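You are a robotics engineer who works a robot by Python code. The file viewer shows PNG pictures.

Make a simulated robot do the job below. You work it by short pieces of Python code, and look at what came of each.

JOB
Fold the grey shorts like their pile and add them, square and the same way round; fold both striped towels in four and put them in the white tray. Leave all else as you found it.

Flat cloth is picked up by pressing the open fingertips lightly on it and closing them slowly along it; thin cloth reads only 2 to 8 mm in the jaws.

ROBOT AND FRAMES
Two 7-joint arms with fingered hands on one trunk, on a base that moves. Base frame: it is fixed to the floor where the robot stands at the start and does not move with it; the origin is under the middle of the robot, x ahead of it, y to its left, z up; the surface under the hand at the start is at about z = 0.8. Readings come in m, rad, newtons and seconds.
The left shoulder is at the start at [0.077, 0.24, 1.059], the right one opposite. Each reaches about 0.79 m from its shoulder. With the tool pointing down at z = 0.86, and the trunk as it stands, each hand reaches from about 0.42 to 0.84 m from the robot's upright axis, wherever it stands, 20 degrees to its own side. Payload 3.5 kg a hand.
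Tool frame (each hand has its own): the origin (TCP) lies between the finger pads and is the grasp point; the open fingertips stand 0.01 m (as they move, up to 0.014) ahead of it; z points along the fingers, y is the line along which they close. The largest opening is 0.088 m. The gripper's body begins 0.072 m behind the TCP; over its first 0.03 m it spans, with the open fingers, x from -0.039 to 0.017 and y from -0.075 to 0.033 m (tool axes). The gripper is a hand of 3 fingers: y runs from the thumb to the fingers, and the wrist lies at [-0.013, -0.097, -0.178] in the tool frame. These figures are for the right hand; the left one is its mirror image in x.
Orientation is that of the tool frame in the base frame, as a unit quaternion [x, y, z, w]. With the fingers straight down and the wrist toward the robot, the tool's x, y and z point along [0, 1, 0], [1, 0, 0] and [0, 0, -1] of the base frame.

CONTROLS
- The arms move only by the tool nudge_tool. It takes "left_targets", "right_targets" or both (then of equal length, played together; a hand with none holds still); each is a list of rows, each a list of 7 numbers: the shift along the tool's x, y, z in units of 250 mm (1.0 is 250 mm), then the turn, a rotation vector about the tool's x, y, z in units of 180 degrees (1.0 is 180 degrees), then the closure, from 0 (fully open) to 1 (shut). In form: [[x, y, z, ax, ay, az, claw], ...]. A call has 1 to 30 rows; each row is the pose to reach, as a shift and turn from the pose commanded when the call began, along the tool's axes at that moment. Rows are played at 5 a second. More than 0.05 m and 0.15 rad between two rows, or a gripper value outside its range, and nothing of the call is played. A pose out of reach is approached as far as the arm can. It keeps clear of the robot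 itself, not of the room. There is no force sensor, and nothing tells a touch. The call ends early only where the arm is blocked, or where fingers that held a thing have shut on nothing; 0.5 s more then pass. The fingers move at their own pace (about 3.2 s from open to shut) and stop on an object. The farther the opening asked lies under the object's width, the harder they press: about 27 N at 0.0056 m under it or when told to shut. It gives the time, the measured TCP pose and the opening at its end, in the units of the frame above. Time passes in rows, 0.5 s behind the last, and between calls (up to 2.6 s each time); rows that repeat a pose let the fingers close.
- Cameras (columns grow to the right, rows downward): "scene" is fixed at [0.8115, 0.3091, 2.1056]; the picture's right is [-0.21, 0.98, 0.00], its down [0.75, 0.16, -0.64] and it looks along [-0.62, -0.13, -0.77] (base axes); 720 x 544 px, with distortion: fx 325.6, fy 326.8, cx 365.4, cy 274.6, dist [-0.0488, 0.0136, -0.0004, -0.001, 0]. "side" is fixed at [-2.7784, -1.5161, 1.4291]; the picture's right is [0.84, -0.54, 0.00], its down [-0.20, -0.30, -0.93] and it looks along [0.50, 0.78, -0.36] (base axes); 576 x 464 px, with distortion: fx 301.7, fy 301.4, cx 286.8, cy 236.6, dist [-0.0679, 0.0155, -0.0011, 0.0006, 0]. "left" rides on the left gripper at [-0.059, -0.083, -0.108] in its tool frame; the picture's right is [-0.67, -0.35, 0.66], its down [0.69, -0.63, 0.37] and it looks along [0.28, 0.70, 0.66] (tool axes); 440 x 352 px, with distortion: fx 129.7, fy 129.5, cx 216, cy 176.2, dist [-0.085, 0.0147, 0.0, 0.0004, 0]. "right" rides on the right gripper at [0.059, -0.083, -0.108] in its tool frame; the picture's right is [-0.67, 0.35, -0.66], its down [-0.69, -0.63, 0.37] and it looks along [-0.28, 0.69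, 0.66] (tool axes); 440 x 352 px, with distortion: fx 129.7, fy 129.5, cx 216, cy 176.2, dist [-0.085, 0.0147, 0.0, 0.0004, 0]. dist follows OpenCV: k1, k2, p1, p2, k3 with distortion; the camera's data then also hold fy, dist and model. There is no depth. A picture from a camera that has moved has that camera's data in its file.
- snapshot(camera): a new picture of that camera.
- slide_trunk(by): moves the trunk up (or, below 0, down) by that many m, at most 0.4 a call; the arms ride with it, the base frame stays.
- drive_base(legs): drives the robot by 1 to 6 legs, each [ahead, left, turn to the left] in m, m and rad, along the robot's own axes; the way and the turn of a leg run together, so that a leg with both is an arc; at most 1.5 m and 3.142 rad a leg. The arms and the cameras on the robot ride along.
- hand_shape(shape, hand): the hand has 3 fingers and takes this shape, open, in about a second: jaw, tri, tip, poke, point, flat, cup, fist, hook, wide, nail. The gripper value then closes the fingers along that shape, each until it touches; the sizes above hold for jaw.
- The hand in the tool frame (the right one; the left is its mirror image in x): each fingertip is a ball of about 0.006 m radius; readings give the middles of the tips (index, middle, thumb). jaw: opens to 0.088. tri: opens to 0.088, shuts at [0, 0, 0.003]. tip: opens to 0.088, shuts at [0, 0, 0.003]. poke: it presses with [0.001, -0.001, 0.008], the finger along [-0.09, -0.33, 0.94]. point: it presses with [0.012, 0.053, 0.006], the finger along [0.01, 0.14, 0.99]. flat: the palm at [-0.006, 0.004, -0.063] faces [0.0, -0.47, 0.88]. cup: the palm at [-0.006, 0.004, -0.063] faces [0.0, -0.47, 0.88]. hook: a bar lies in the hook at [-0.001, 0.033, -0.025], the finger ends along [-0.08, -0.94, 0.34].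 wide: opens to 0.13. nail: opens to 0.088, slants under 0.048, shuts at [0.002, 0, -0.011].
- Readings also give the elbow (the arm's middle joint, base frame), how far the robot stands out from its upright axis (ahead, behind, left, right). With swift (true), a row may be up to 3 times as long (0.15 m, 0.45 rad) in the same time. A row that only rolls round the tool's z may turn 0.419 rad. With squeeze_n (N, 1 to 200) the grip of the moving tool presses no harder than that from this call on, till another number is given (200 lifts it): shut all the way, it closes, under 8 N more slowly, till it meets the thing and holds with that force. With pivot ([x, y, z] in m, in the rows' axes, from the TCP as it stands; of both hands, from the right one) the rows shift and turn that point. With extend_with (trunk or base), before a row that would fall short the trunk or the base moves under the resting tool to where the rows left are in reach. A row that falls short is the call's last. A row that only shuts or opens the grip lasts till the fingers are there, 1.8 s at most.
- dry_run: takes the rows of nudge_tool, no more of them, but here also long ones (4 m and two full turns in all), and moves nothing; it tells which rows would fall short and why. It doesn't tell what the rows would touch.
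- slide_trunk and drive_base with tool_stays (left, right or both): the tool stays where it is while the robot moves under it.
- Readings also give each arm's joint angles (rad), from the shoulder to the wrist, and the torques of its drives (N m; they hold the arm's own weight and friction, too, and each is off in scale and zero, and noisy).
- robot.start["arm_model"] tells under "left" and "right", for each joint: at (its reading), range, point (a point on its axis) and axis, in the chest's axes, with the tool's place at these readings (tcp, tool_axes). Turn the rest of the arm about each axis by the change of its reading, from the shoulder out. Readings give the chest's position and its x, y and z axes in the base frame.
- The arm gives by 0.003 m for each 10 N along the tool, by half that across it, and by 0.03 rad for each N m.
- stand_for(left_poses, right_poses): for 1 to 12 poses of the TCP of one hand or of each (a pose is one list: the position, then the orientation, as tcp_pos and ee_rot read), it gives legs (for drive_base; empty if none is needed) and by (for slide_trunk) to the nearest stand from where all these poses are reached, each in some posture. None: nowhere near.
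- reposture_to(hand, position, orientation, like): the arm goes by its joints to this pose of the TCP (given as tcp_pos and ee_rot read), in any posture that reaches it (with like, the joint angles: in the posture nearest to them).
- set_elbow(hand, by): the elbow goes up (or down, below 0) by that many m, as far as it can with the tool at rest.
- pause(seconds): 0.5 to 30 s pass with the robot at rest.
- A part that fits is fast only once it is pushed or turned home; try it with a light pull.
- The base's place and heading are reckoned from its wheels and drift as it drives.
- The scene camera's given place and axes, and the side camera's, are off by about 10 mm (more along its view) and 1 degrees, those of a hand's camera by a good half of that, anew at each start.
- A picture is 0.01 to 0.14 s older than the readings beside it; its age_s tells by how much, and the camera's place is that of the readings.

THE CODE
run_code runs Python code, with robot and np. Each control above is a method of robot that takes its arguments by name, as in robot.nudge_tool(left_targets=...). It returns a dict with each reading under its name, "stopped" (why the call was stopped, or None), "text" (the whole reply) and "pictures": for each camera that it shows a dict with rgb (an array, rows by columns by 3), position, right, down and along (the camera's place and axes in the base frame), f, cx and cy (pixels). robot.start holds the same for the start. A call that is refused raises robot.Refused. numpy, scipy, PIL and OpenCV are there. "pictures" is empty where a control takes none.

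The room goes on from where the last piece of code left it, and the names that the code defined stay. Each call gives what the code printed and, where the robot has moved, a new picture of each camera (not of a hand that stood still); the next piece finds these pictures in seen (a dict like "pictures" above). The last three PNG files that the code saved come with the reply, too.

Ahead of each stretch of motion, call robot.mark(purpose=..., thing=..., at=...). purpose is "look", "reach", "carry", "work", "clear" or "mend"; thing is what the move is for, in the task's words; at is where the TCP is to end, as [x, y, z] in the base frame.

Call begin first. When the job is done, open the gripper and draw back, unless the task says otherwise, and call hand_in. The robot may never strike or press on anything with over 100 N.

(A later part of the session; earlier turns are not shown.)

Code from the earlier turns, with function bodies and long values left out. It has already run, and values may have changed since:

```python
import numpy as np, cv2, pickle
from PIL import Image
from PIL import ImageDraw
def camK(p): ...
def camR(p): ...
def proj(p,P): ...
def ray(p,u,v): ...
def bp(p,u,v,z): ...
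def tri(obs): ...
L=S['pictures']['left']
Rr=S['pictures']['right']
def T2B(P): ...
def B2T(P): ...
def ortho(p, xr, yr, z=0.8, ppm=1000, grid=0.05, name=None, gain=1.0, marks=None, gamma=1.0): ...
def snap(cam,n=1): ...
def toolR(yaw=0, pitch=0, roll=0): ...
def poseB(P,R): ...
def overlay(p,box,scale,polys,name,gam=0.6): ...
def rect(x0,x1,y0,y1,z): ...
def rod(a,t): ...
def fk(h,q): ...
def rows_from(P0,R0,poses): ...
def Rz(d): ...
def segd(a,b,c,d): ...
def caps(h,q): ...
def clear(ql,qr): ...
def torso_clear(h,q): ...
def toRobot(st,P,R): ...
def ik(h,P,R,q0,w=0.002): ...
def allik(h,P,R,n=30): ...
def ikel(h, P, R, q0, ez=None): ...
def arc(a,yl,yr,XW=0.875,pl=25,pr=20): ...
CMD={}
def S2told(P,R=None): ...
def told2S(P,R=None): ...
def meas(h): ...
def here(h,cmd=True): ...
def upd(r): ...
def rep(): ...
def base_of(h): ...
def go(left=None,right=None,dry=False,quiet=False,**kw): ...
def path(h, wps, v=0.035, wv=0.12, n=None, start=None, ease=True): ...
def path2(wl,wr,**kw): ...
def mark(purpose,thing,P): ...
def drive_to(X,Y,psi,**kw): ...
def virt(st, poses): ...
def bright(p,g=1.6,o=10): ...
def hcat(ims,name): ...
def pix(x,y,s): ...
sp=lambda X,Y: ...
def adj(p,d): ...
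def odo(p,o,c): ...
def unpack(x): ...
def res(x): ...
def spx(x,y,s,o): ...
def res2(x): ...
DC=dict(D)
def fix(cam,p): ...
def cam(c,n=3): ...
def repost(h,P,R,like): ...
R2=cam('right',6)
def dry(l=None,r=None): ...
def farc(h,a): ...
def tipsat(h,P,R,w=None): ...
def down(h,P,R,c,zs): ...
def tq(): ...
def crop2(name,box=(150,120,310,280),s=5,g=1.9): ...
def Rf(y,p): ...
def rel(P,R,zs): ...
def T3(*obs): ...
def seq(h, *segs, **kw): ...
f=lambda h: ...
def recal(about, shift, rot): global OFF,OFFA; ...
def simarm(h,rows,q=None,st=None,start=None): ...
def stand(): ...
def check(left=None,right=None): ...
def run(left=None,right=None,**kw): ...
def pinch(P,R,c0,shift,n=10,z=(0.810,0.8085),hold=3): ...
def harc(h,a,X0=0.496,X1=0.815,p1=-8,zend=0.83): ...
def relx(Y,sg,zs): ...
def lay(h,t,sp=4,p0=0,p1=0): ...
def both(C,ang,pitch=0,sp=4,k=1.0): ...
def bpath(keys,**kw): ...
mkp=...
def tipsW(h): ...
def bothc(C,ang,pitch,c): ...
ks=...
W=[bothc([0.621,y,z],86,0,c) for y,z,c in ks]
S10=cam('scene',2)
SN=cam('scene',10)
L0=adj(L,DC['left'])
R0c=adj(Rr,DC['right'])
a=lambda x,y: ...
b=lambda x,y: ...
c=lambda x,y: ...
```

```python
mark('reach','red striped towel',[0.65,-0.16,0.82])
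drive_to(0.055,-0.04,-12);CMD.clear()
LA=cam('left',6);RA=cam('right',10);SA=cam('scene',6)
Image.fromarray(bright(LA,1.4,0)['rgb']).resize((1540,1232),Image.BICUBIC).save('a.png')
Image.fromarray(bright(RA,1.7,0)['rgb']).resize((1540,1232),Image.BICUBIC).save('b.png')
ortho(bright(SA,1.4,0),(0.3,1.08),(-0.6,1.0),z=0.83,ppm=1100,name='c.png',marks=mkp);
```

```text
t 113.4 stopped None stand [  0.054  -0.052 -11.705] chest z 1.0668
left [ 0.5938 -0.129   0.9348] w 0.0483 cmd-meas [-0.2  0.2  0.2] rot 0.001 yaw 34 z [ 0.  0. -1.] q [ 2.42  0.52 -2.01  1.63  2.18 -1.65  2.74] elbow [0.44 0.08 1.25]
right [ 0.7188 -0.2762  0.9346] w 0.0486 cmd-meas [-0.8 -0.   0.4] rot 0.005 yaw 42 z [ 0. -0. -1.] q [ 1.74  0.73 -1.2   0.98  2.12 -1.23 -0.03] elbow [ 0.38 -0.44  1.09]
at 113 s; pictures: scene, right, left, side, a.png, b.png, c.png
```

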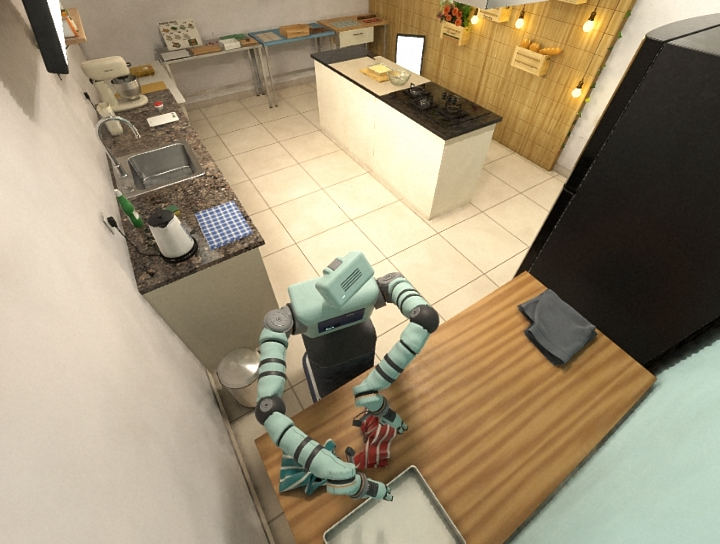

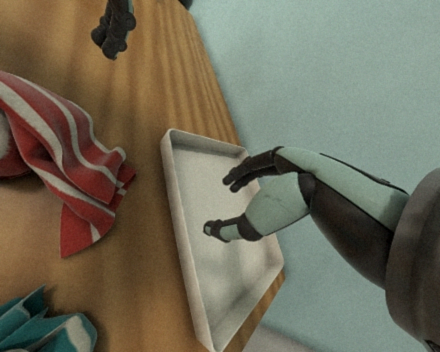

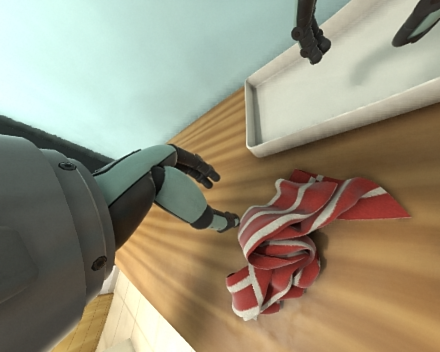

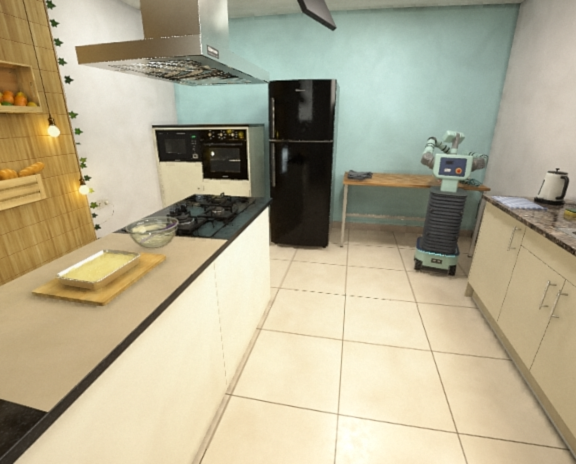

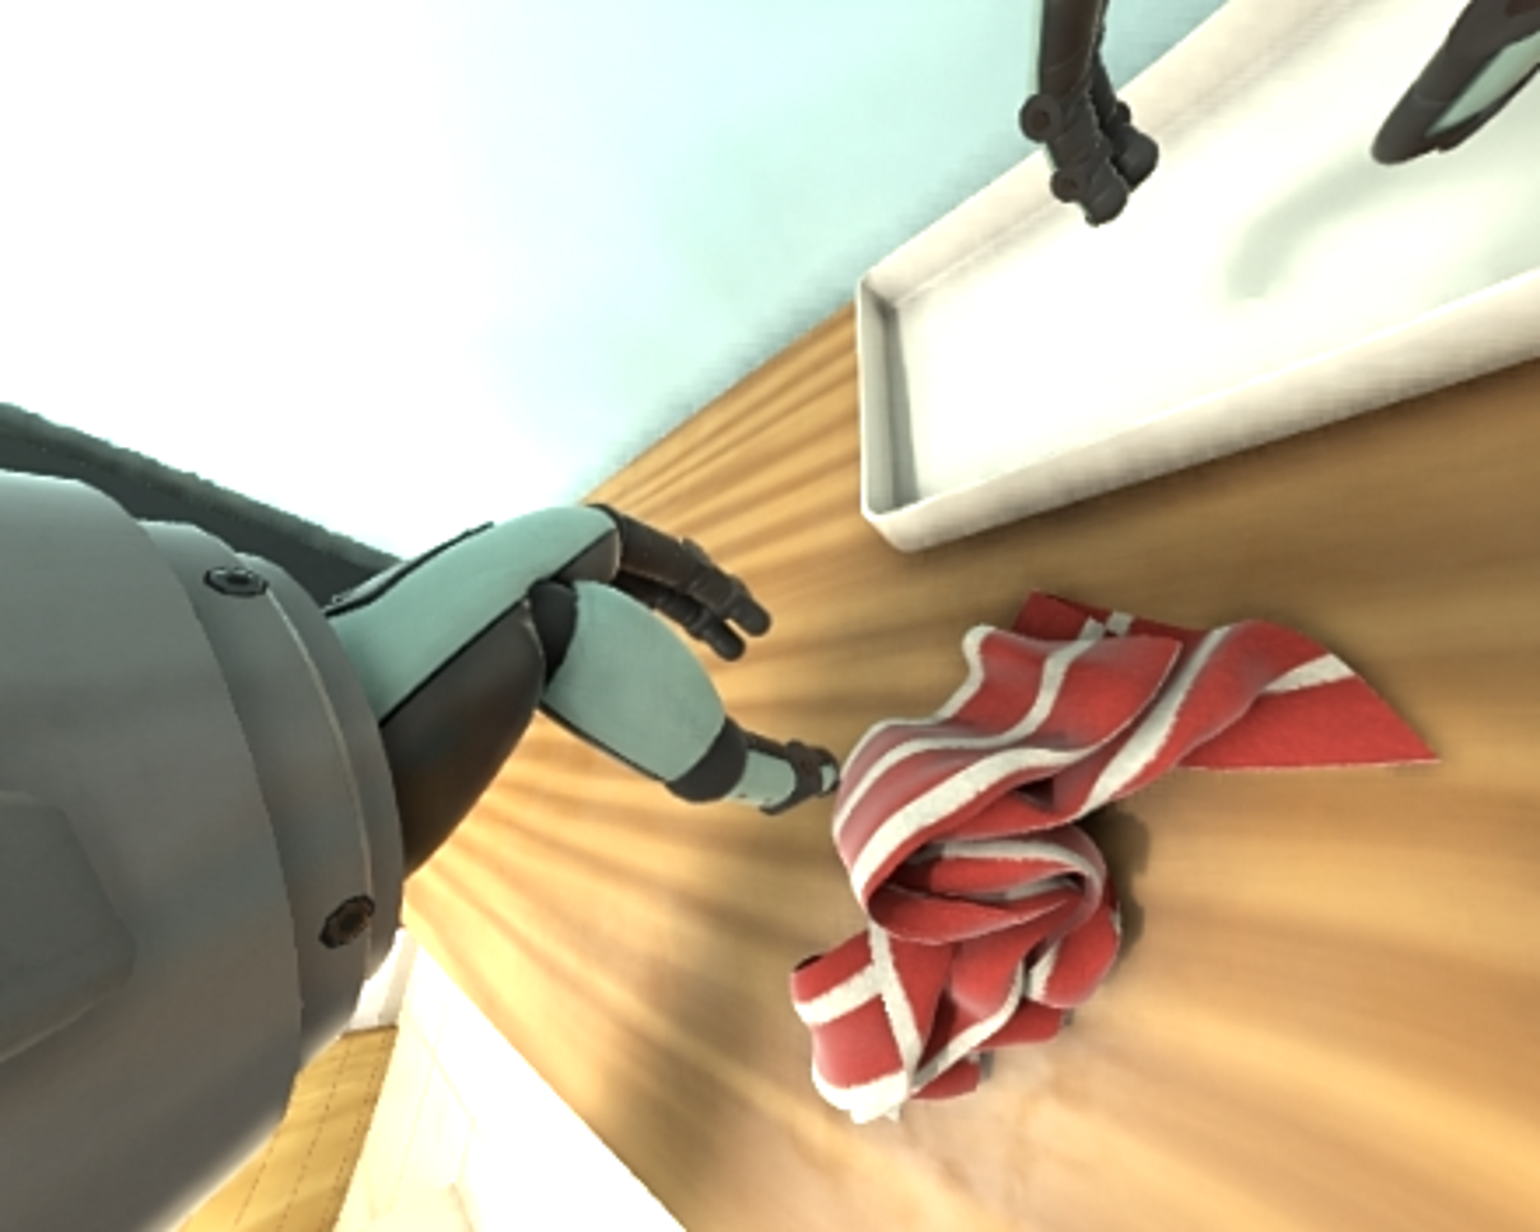

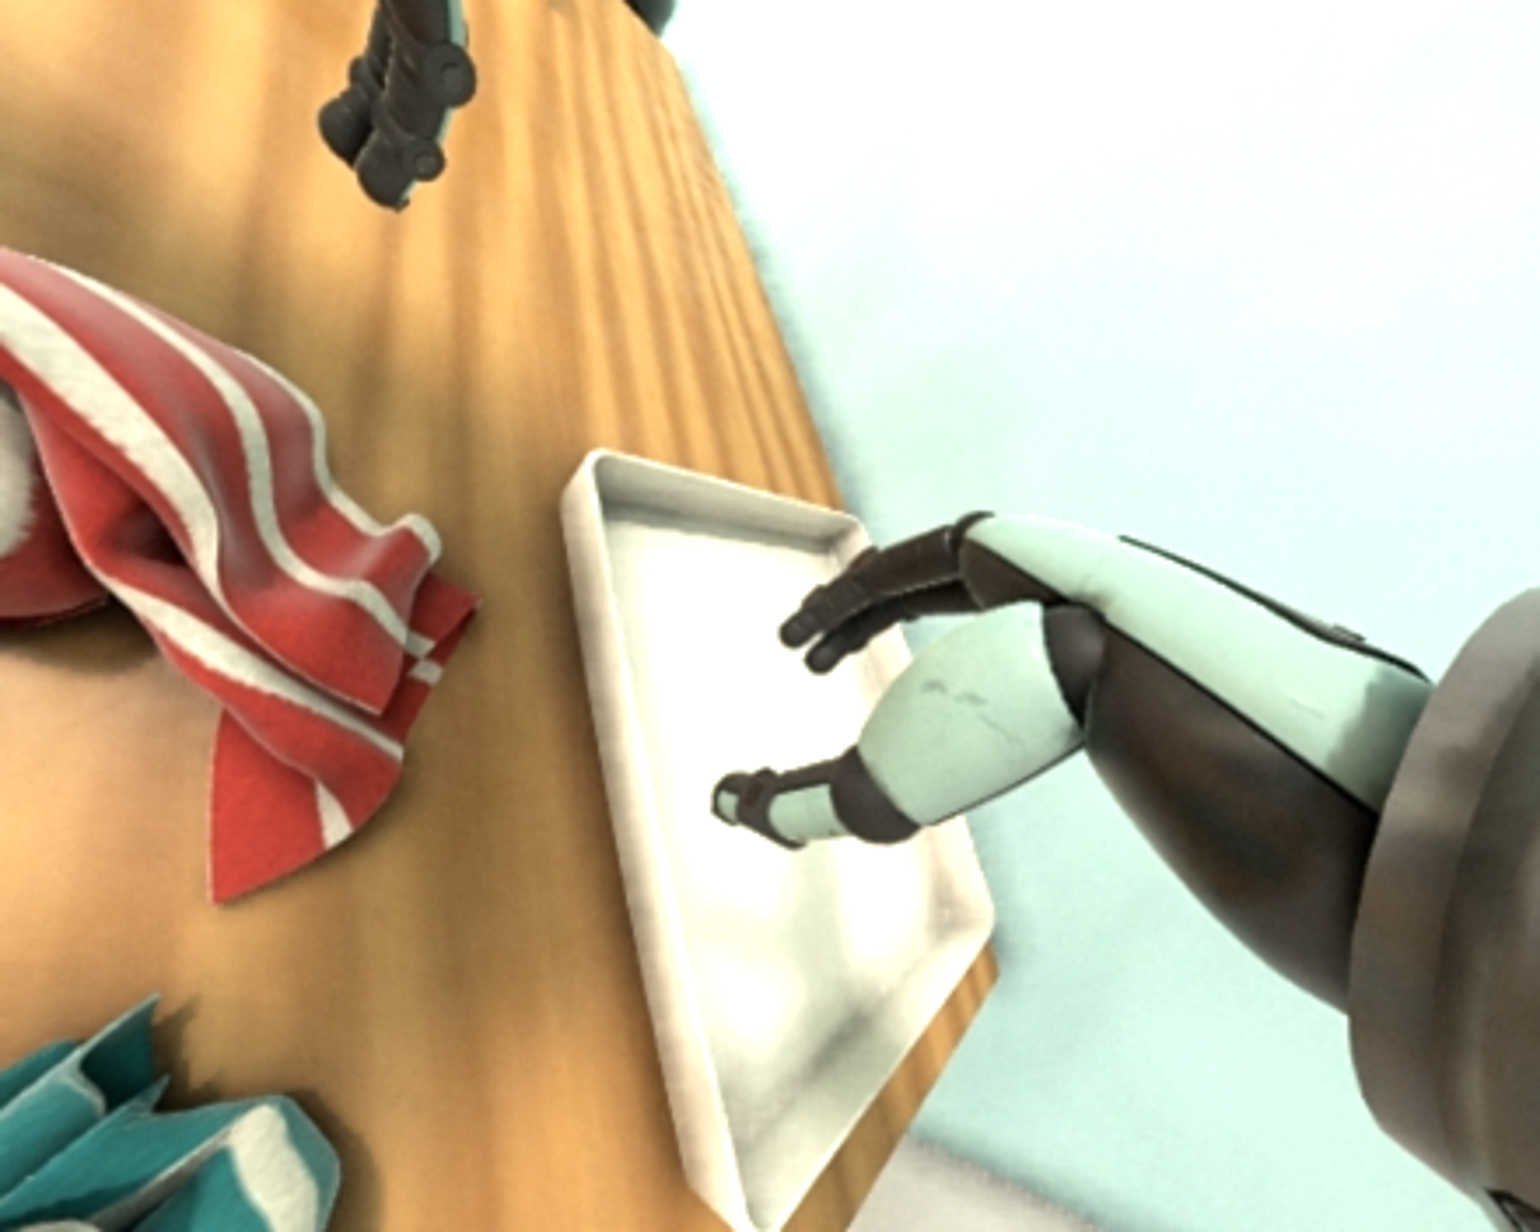

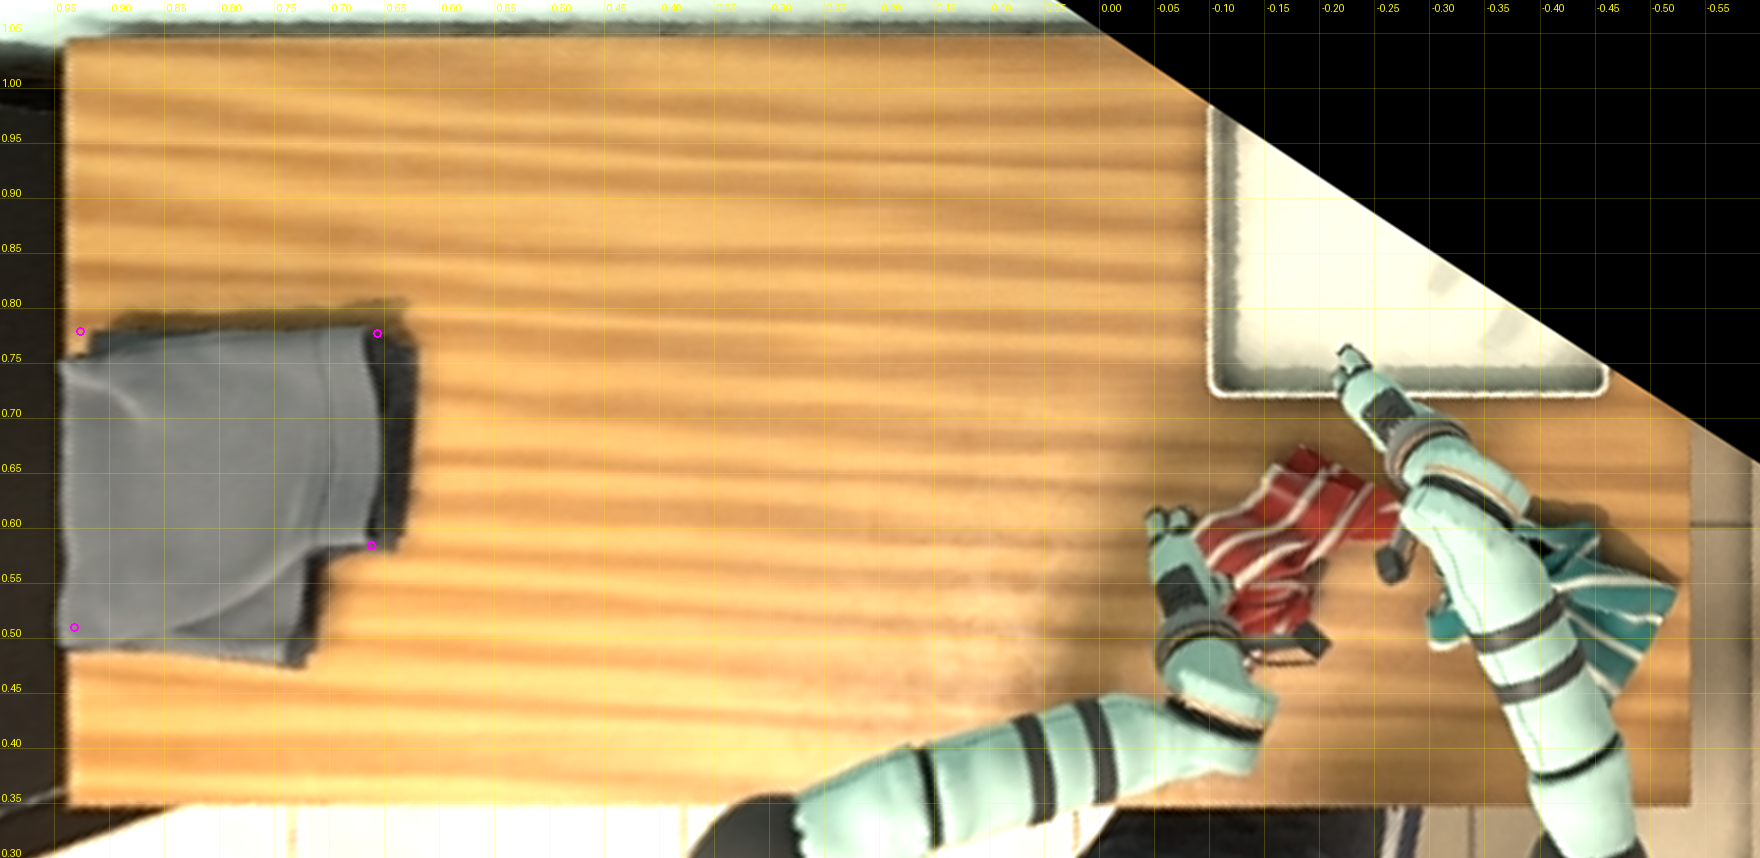

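```python
la=lambda x,y:(LA,pix(x,y,3.5));ra=lambda x,y:(RA,pix(x,y,3.5))
for n,p,q in (('B',(1442,762),(215,905)),('A',(975,626),(441,552)),('Abump',(964,642),(415,514)),('Avalley',(968,690),(370,535)),('pleat',(1032,592),(482,600)),('foldtip',(1182,640),(380,715)),('stripe2 end',(1093,636),(407,640)),('stripeB',(1343,665),(340,838)),('tray',(868,520),(597,450))):
    print(n,T3(la(*p),ra(*q)))
A=ortho(bright(LA,1.5,0),(0.54,0.72),(-0.33,-0.08),z=0.81,ppm=3600,grid=0.02);B=ortho(bright(RA,1.8,0),(0.54,0.72),(-0.33,-0.08),z=0.81,ppm=3600,grid=0.02);hcat([A,B],'c.png')
A=Image.fromarray(bright(LA,1.5,0)['rgb'][160:230,255:345]).resize((900,700),Image.BICUBIC);B=Image.fromarray(bright(RA,1.8,0)['rgb'][135:215,65:150]).resize((850,800),Image.BICUBIC);hcat([A,B],'b.png')
```

```text
B (array([ 0.5838, -0.2928,  0.8072]), [array([0.3, 0.1]), array([ 0.2, -0.2])])
A (array([ 0.6572, -0.1597,  0.8053]), [array([1.6, 1.1]), array([ 1.6, -1.5])])
Abump (array([ 0.642 , -0.1578,  0.8294]), [array([0.2, 0.2]), array([ 0.3, -0.2])])
Avalley (array([ 0.6285, -0.1466,  0.7896]), [array([0.8, 0.6]), array([ 0.9, -0.7])])
pleat (array([ 0.671 , -0.188 ,  0.8077]), [array([0.2, 0.2]), array([ 0.2, -0.2])])
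foldtip (array([ 0.6288, -0.2408,  0.8219]), [array([0.9, 0.5]), array([ 0.8, -0.8])])
stripe2 end (array([ 0.6388, -0.2105,  0.8172]), [array([0.3, 0.2]), array([ 0.3, -0.3])])
stripeB (array([ 0.6147, -0.2816,  0.8143]), [array([0.3, 0.1]), array([ 0.2, -0.2])])
tray (array([ 0.7244, -0.1137,  0.8444]), [array([-0.3, -0.3]), array([-0.4,  0.3])])
at 113 s; pictures: c.png, b.png
```

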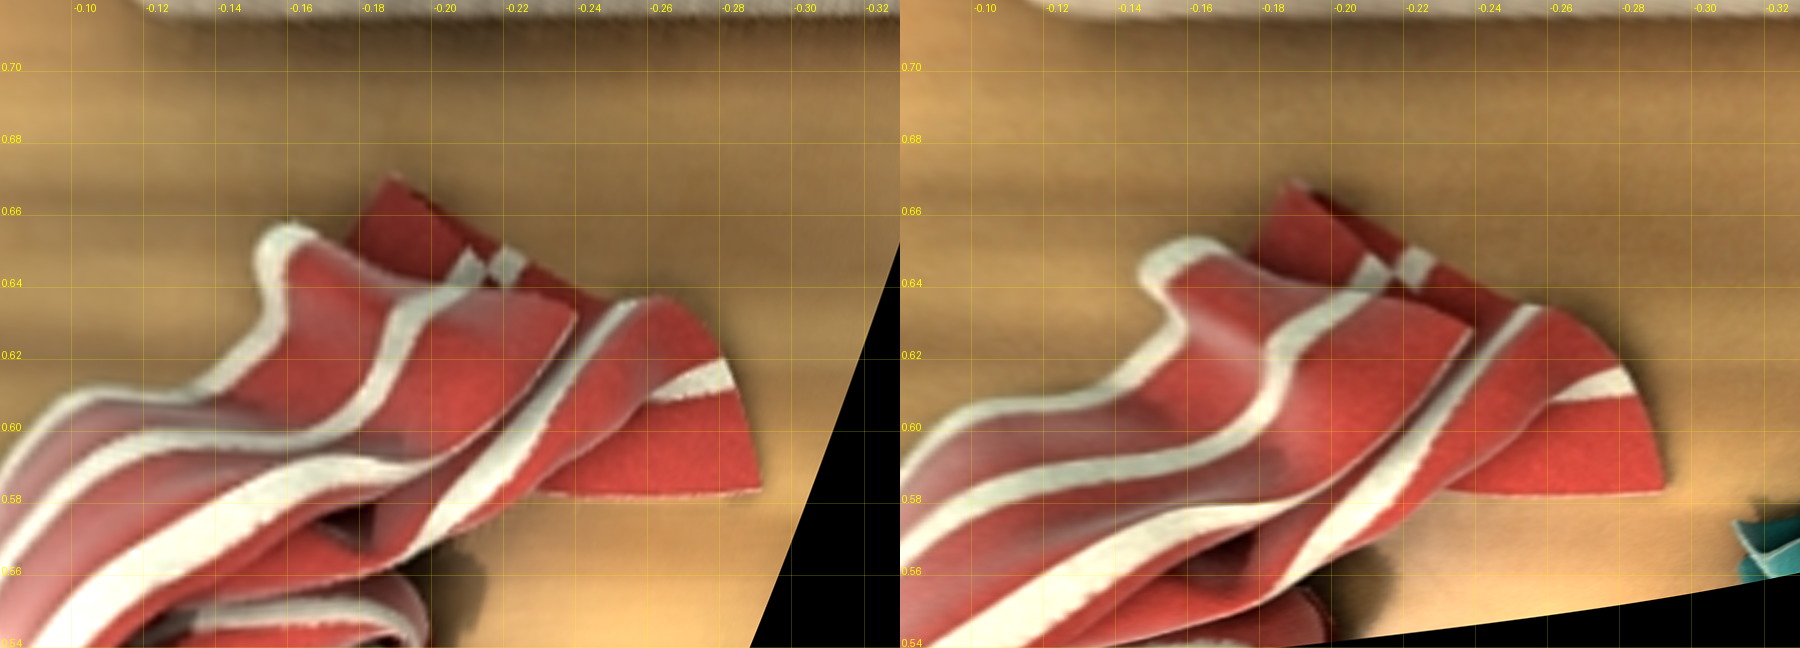

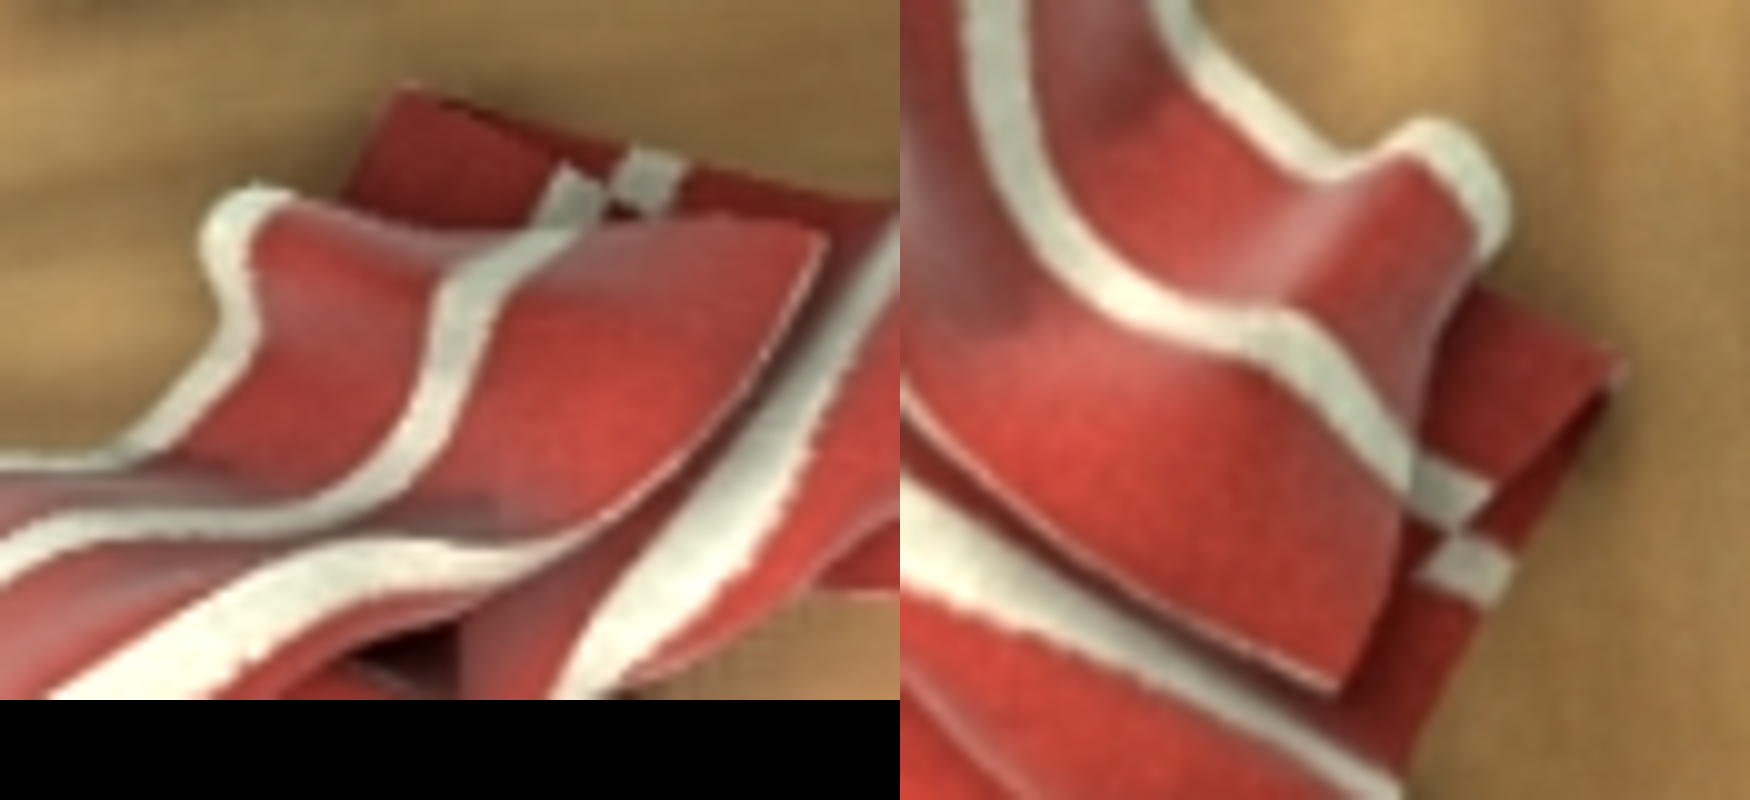

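```python
recal([0.62,-0.22],[0.003,0.008],0.0);print(stand())
GB=np.array([0.603,-0.268,0.811]);GA=np.array([0.644,-0.157,0.8215]);RGA=toolR(-28,6)
for yb in (-75,-65,-55):
    l=path('left',[(np.array([0.60,0.03,0.93]),toolR(-20),0.55)])
    r_=path('right',[(np.array([0.64,-0.27,0.90]),toolR(yb*0.6),0.6),(GB+[0,0,.04],toolR(yb,-3),0.61),(GB,toolR(yb,-3),0.61)],wv=0.125)
    print(yb,end=' ');check(l+[l[-1]]*(len(r_)-len(l)),r_)
```

```text
[  0.05710637  -0.0437725  -11.70480894]
-75 every row is in reach | left n21 elbow z>=1.20 Y 0.10..0.33 j4<=2.21 err 0.000 | right n21 elbow z>=1.09 Y -0.46..-0.37 j4<=1.59 err 0.000
-65 every row is in reach | left n19 elbow z>=1.20 Y 0.10..0.33 j4<=2.21 err 0.000 | right n19 elbow z>=1.09 Y -0.46..-0.39 j4<=1.64 err 0.000
-55 every row is in reach | left n17 elbow z>=1.20 Y 0.10..0.33 j4<=2.21 err 0.000 | right n17 elbow z>=1.09 Y -0.46..-0.41 j4<=1.70 err 0.000
at 113 s; pictures: scene, side
```

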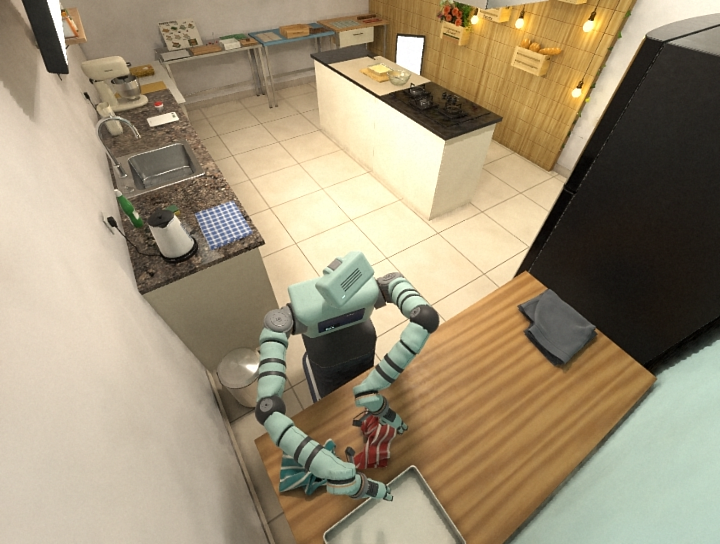

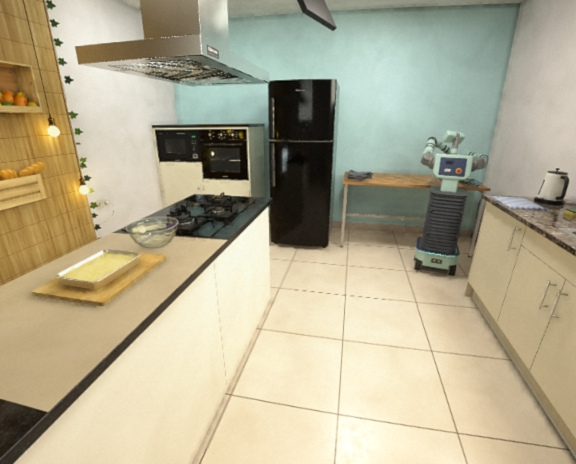

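```python
RGB=toolR(-75,-2)
l=path('left',[(np.array([0.60,0.02,0.92]),toolR(-25,3),0.55)])
r_=path('right',[(np.array([0.635,-0.272,0.895]),toolR(-48),0.6),(GB+[0,0,.035],RGB,0.61)],wv=0.125)
mark('reach','red towel, corner B',GB)
run(l+[l[-1]]*(len(r_)-len(l)),r_)
RA=cam('right',8);LA=cam('left',4)
mkk=list(tipsat('right',GB,RGB))
A=ortho(bright(RA,1.8,0),(0.54,0.70),(-0.34,-0.14),z=0.808,ppm=4500,grid=0.02,marks=mkk)
B=Image.fromarray(bright(RA,1.8,0)['rgb'][130:290,120:280]).resize((800,800),Image.BICUBIC);hcat([A,B],'c.png')
```

```text
every row is in reach | left n19 elbow z>=1.20 Y 0.10..0.33 j4<=2.23 err 0.000 | right n19 elbow z>=1.09 Y -0.46..-0.37 j4<=1.60 err 0.000
t 118.2 stopped None stand [  0.057  -0.042 -11.684] chest z 1.0666
left [0.6001 0.0204 0.9194] w 0.0397 cmd-meas [-0.1 -0.4  0.6] rot 0.005 yaw -25 z [ 0.05 -0.02 -1.  ] q [ 2.14  1.36 -1.89  2.23  1.32 -1.03  1.64] elbow [0.43 0.33 1.2 ]
right [ 0.6031 -0.2679  0.8453] w 0.0344 cmd-meas [-0.1 -0.1  0.7] rot 0.006 yaw -75 z [-0.01  0.03 -1.  ] q [ 2.08  0.61 -1.94  1.52  2.07 -1.78  2.95] elbow [ 0.39 -0.37  1.16]
at 118 s; pictures: scene, right, left, side, c.png
```

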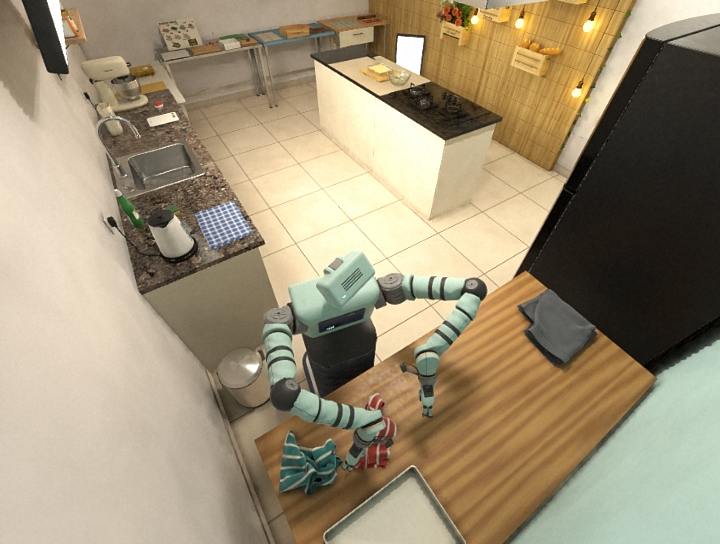

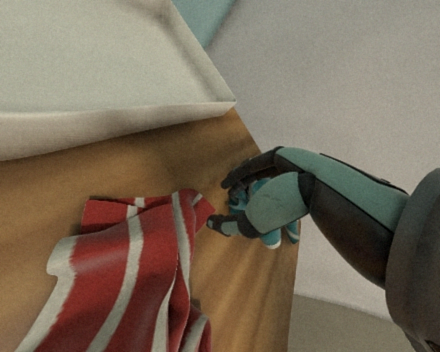

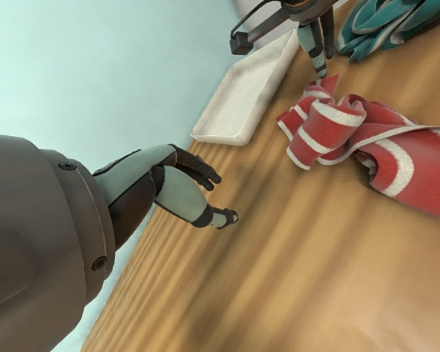

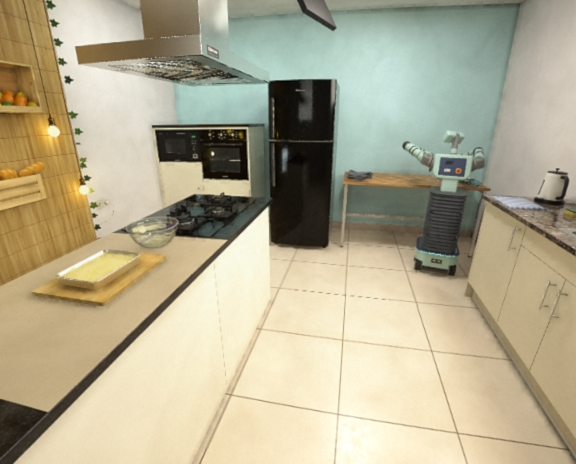

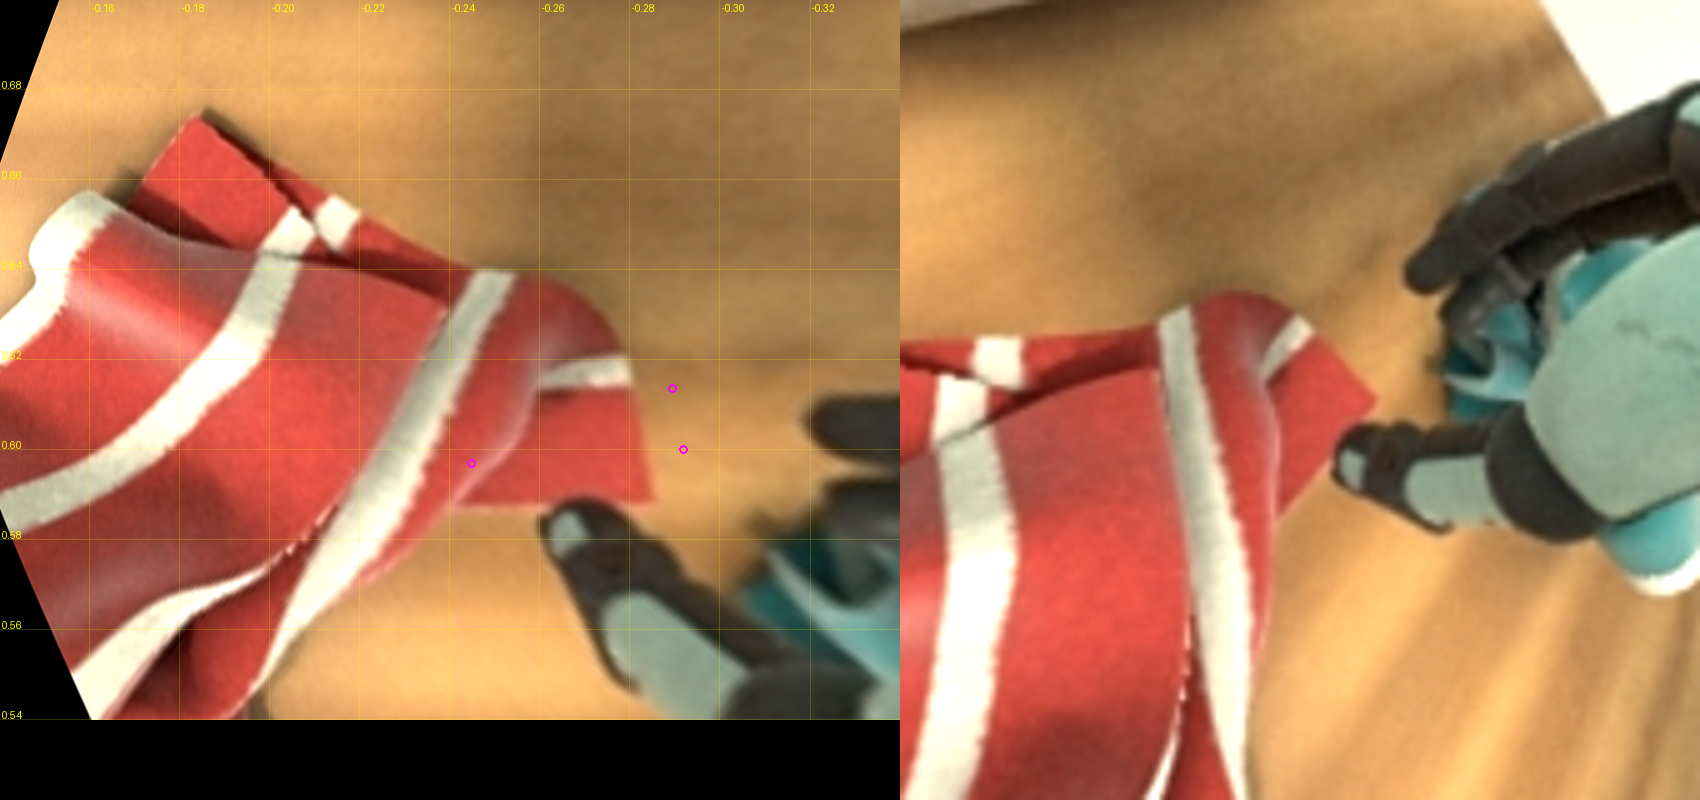

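```python
import inspect
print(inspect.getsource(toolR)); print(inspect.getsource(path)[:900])
rep()
ps=cam('scene',6);pr=cam('right',4);pl=cam('left',4)
a=ortho(bright(ps,1.3),(0.3,1.05),(-0.58,0.1),z=0.82,ppm=1100,name='o1.png')
hcat([Image.fromarray(bright(pl,1.8)['rgb']).resize((880,704),Image.BICUBIC),Image.fromarray(bright(pr,1.8)['rgb']).resize((880,704),Image.BICUBIC)],'o2.png')
```

```text
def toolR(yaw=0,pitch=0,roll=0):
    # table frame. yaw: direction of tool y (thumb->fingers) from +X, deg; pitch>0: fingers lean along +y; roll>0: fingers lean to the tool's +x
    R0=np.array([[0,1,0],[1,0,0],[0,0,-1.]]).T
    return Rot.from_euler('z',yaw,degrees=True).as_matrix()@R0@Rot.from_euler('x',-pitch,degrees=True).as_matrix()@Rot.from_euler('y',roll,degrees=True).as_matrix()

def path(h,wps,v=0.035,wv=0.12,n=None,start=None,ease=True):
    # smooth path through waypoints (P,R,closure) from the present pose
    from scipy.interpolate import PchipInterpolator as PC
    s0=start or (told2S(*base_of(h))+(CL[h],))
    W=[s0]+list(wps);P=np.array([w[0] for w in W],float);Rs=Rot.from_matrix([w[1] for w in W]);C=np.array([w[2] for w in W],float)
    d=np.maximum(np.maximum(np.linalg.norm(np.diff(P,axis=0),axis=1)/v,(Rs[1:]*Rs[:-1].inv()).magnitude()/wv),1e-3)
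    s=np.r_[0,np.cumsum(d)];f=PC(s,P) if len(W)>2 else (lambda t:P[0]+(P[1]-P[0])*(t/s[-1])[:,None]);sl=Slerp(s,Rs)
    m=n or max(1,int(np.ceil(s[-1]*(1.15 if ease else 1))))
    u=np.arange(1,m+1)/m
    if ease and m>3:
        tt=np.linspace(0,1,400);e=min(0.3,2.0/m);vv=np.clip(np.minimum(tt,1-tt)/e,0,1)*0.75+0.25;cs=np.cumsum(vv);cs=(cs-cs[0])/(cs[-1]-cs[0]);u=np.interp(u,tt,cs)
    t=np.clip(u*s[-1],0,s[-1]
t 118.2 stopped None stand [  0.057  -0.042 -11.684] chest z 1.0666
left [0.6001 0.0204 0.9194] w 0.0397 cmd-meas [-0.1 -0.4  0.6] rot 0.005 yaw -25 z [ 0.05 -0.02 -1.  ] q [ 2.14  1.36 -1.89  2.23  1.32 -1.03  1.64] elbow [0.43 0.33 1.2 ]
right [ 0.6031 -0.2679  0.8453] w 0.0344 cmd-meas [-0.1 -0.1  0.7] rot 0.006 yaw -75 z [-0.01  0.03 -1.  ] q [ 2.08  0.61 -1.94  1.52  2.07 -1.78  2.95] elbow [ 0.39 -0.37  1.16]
at 118 s; pictures: o1.png, o2.png
```

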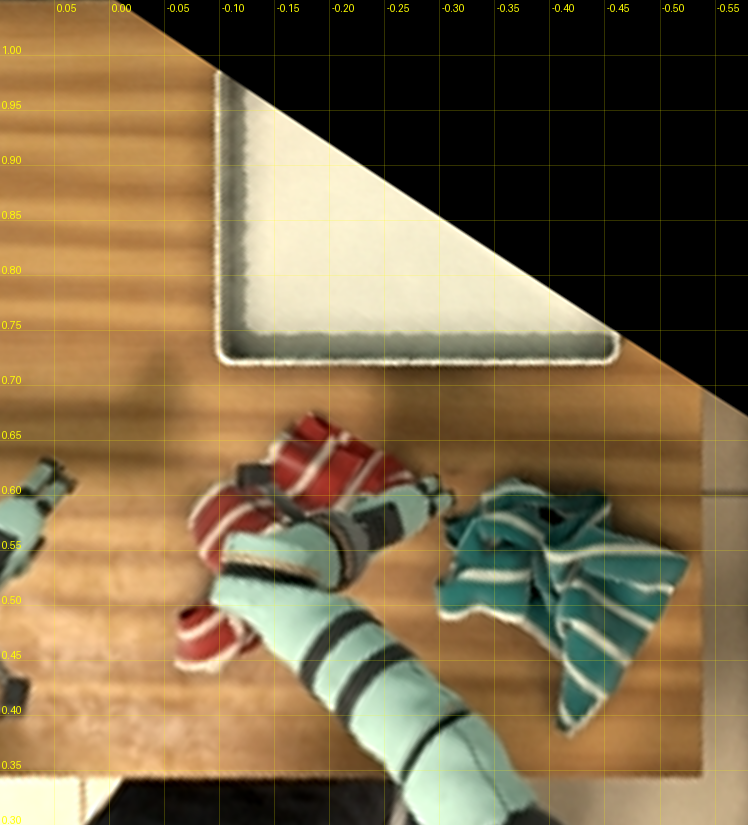

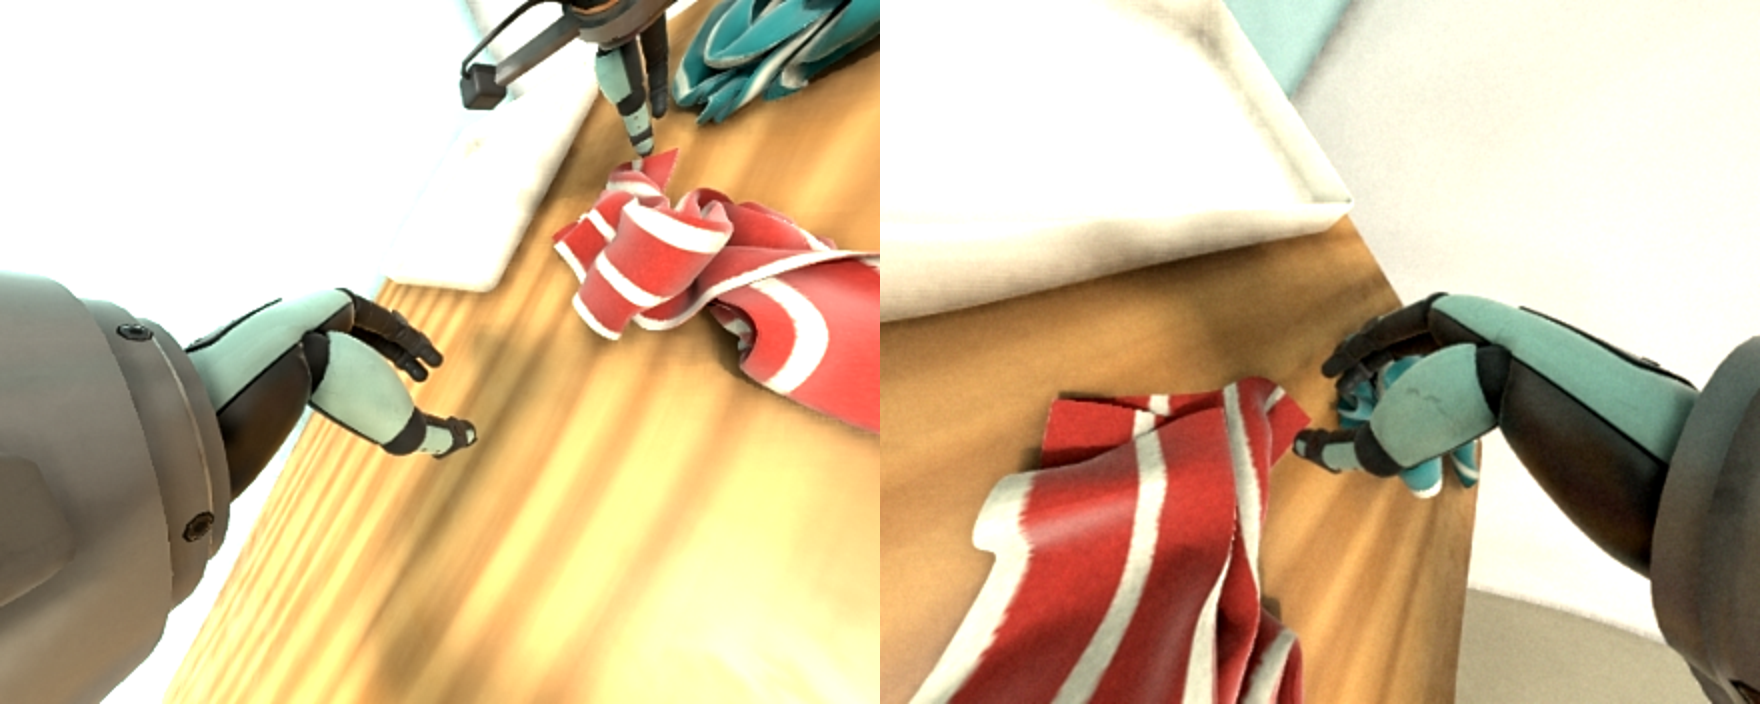

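```python
def zoom(p,box,s=8,g=1.6,pts=None,cols=None):
    I=Image.fromarray(bright(p,g)['rgb']).crop(box).resize(((box[2]-box[0])*s,(box[3]-box[1])*s),Image.BICUBIC);d=ImageDraw.Draw(I)
    if pts is not None:
        uv=proj(p,T2B(np.array(pts,float)))
        for i,(u,v) in enumerate(uv):
            x=(u+.5-box[0])*s;y=(v+.5-box[1])*s;d.ellipse([x-5,y-5,x+5,y+5],outline=(cols[i] if cols else (255,0,255)),width=2)
    return I
GB=np.array([0.601,-0.276,0.811])
tp=tipsat('right',GB,RGB,0.034);tp[:,2]=0.803;print(tp)
hcat([zoom(pr,(160,165,250,255),9,1.8,tp,[(0,255,0),(0,255,0),(0,255,255)]),zoom(pl,(290,45,380,135),9,1.2,tp,[(0,255,0),(0,255,0),(0,255,255)])],'o1.png')
```

```text
[[ 0.61146106 -0.29688181  0.803     ]
 [ 0.59822427 -0.30041415  0.803     ]
 [ 0.59521507 -0.2536376   0.803     ]]
at 118 s; pictures: o1.png
```

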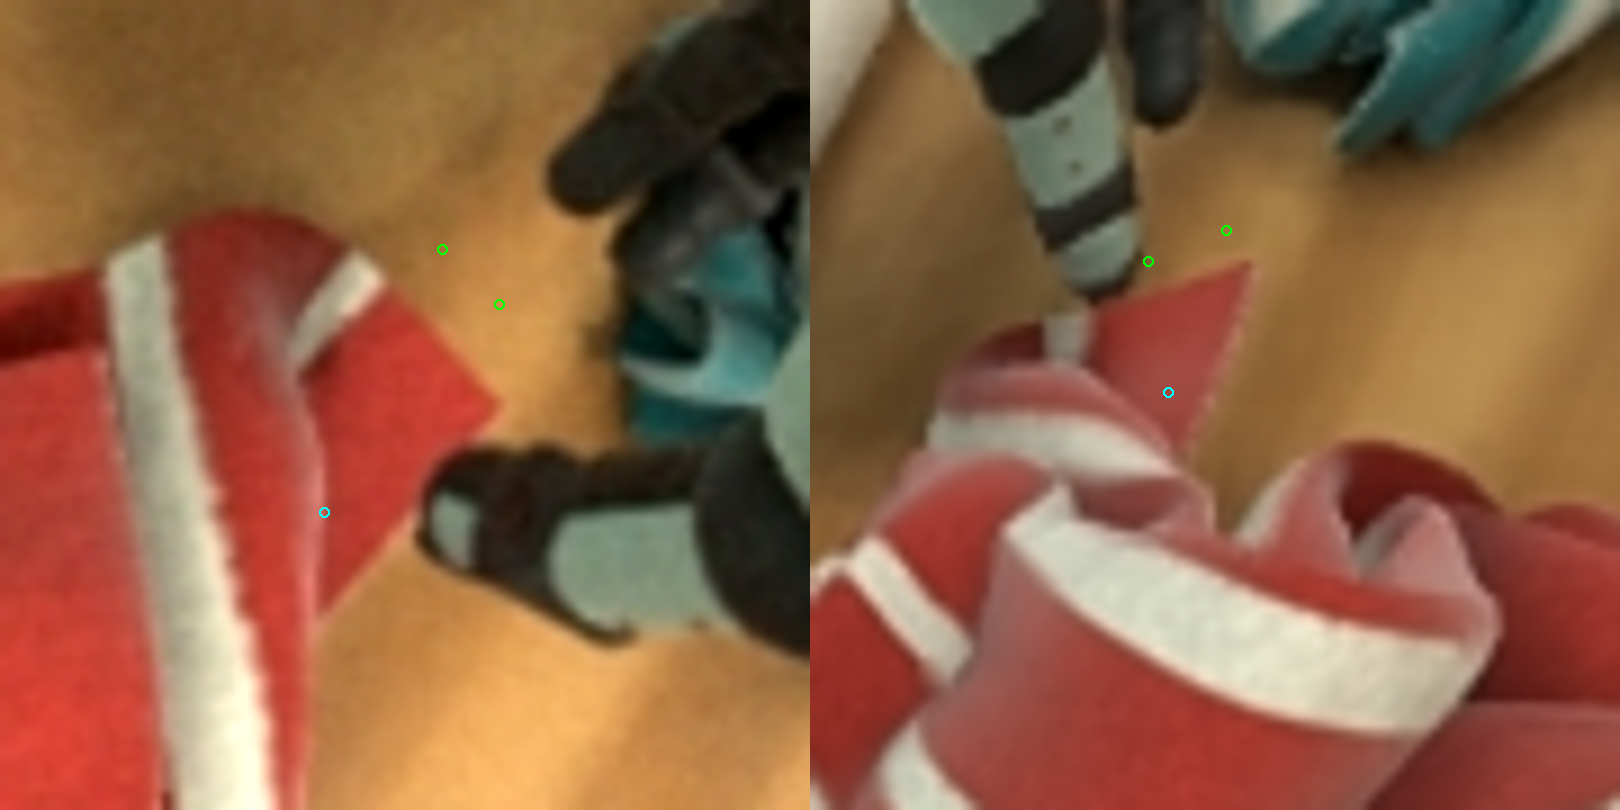

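```python
GB=np.array([0.602,-0.278,0.811]);cB=0.655
mark('reach','red striped towel (corner)',GB)
rows=path('right',[(np.r_[GB[:2],0.832],RGB,cB),(np.r_[GB[:2],0.816],RGB,cB)],v=0.012)+down('right',GB,RGB,cB,[0.812,0.8105])+pinch(GB,RGB,cB,-0.014,n=8,z=(0.8105,0.809),hold=3)
run(right=rows)
print(tq() if False else '')
crop2('o1.png')
```

```text
every row is in reach | right n17 elbow z>=1.14 Y -0.38..-0.36 j4<=1.53 err 0.000
t 122.1 stopped None stand [  0.057  -0.041 -11.684] chest z 1.0666
left [0.6006 0.02   0.9189] w 0.0397 cmd-meas [-0.6 -0.   1.1] rot 0.003 yaw -25 z [ 0.05 -0.02 -1.  ] q [ 2.14  1.35 -1.89  2.23  1.32 -1.03  1.64] elbow [0.43 0.33 1.2 ]
right [ 0.5982 -0.2642  0.8089] w 0.0 cmd-meas [ 0.1 -0.2  0.1] rot 0.001 yaw -75 z [-0.01  0.03 -1.  ] q [ 2.02  0.57 -1.95  1.51  2.   -1.73  2.98] elbow [ 0.4  -0.37  1.14]
at 123 s; pictures: scene, right, side, o1.png
```

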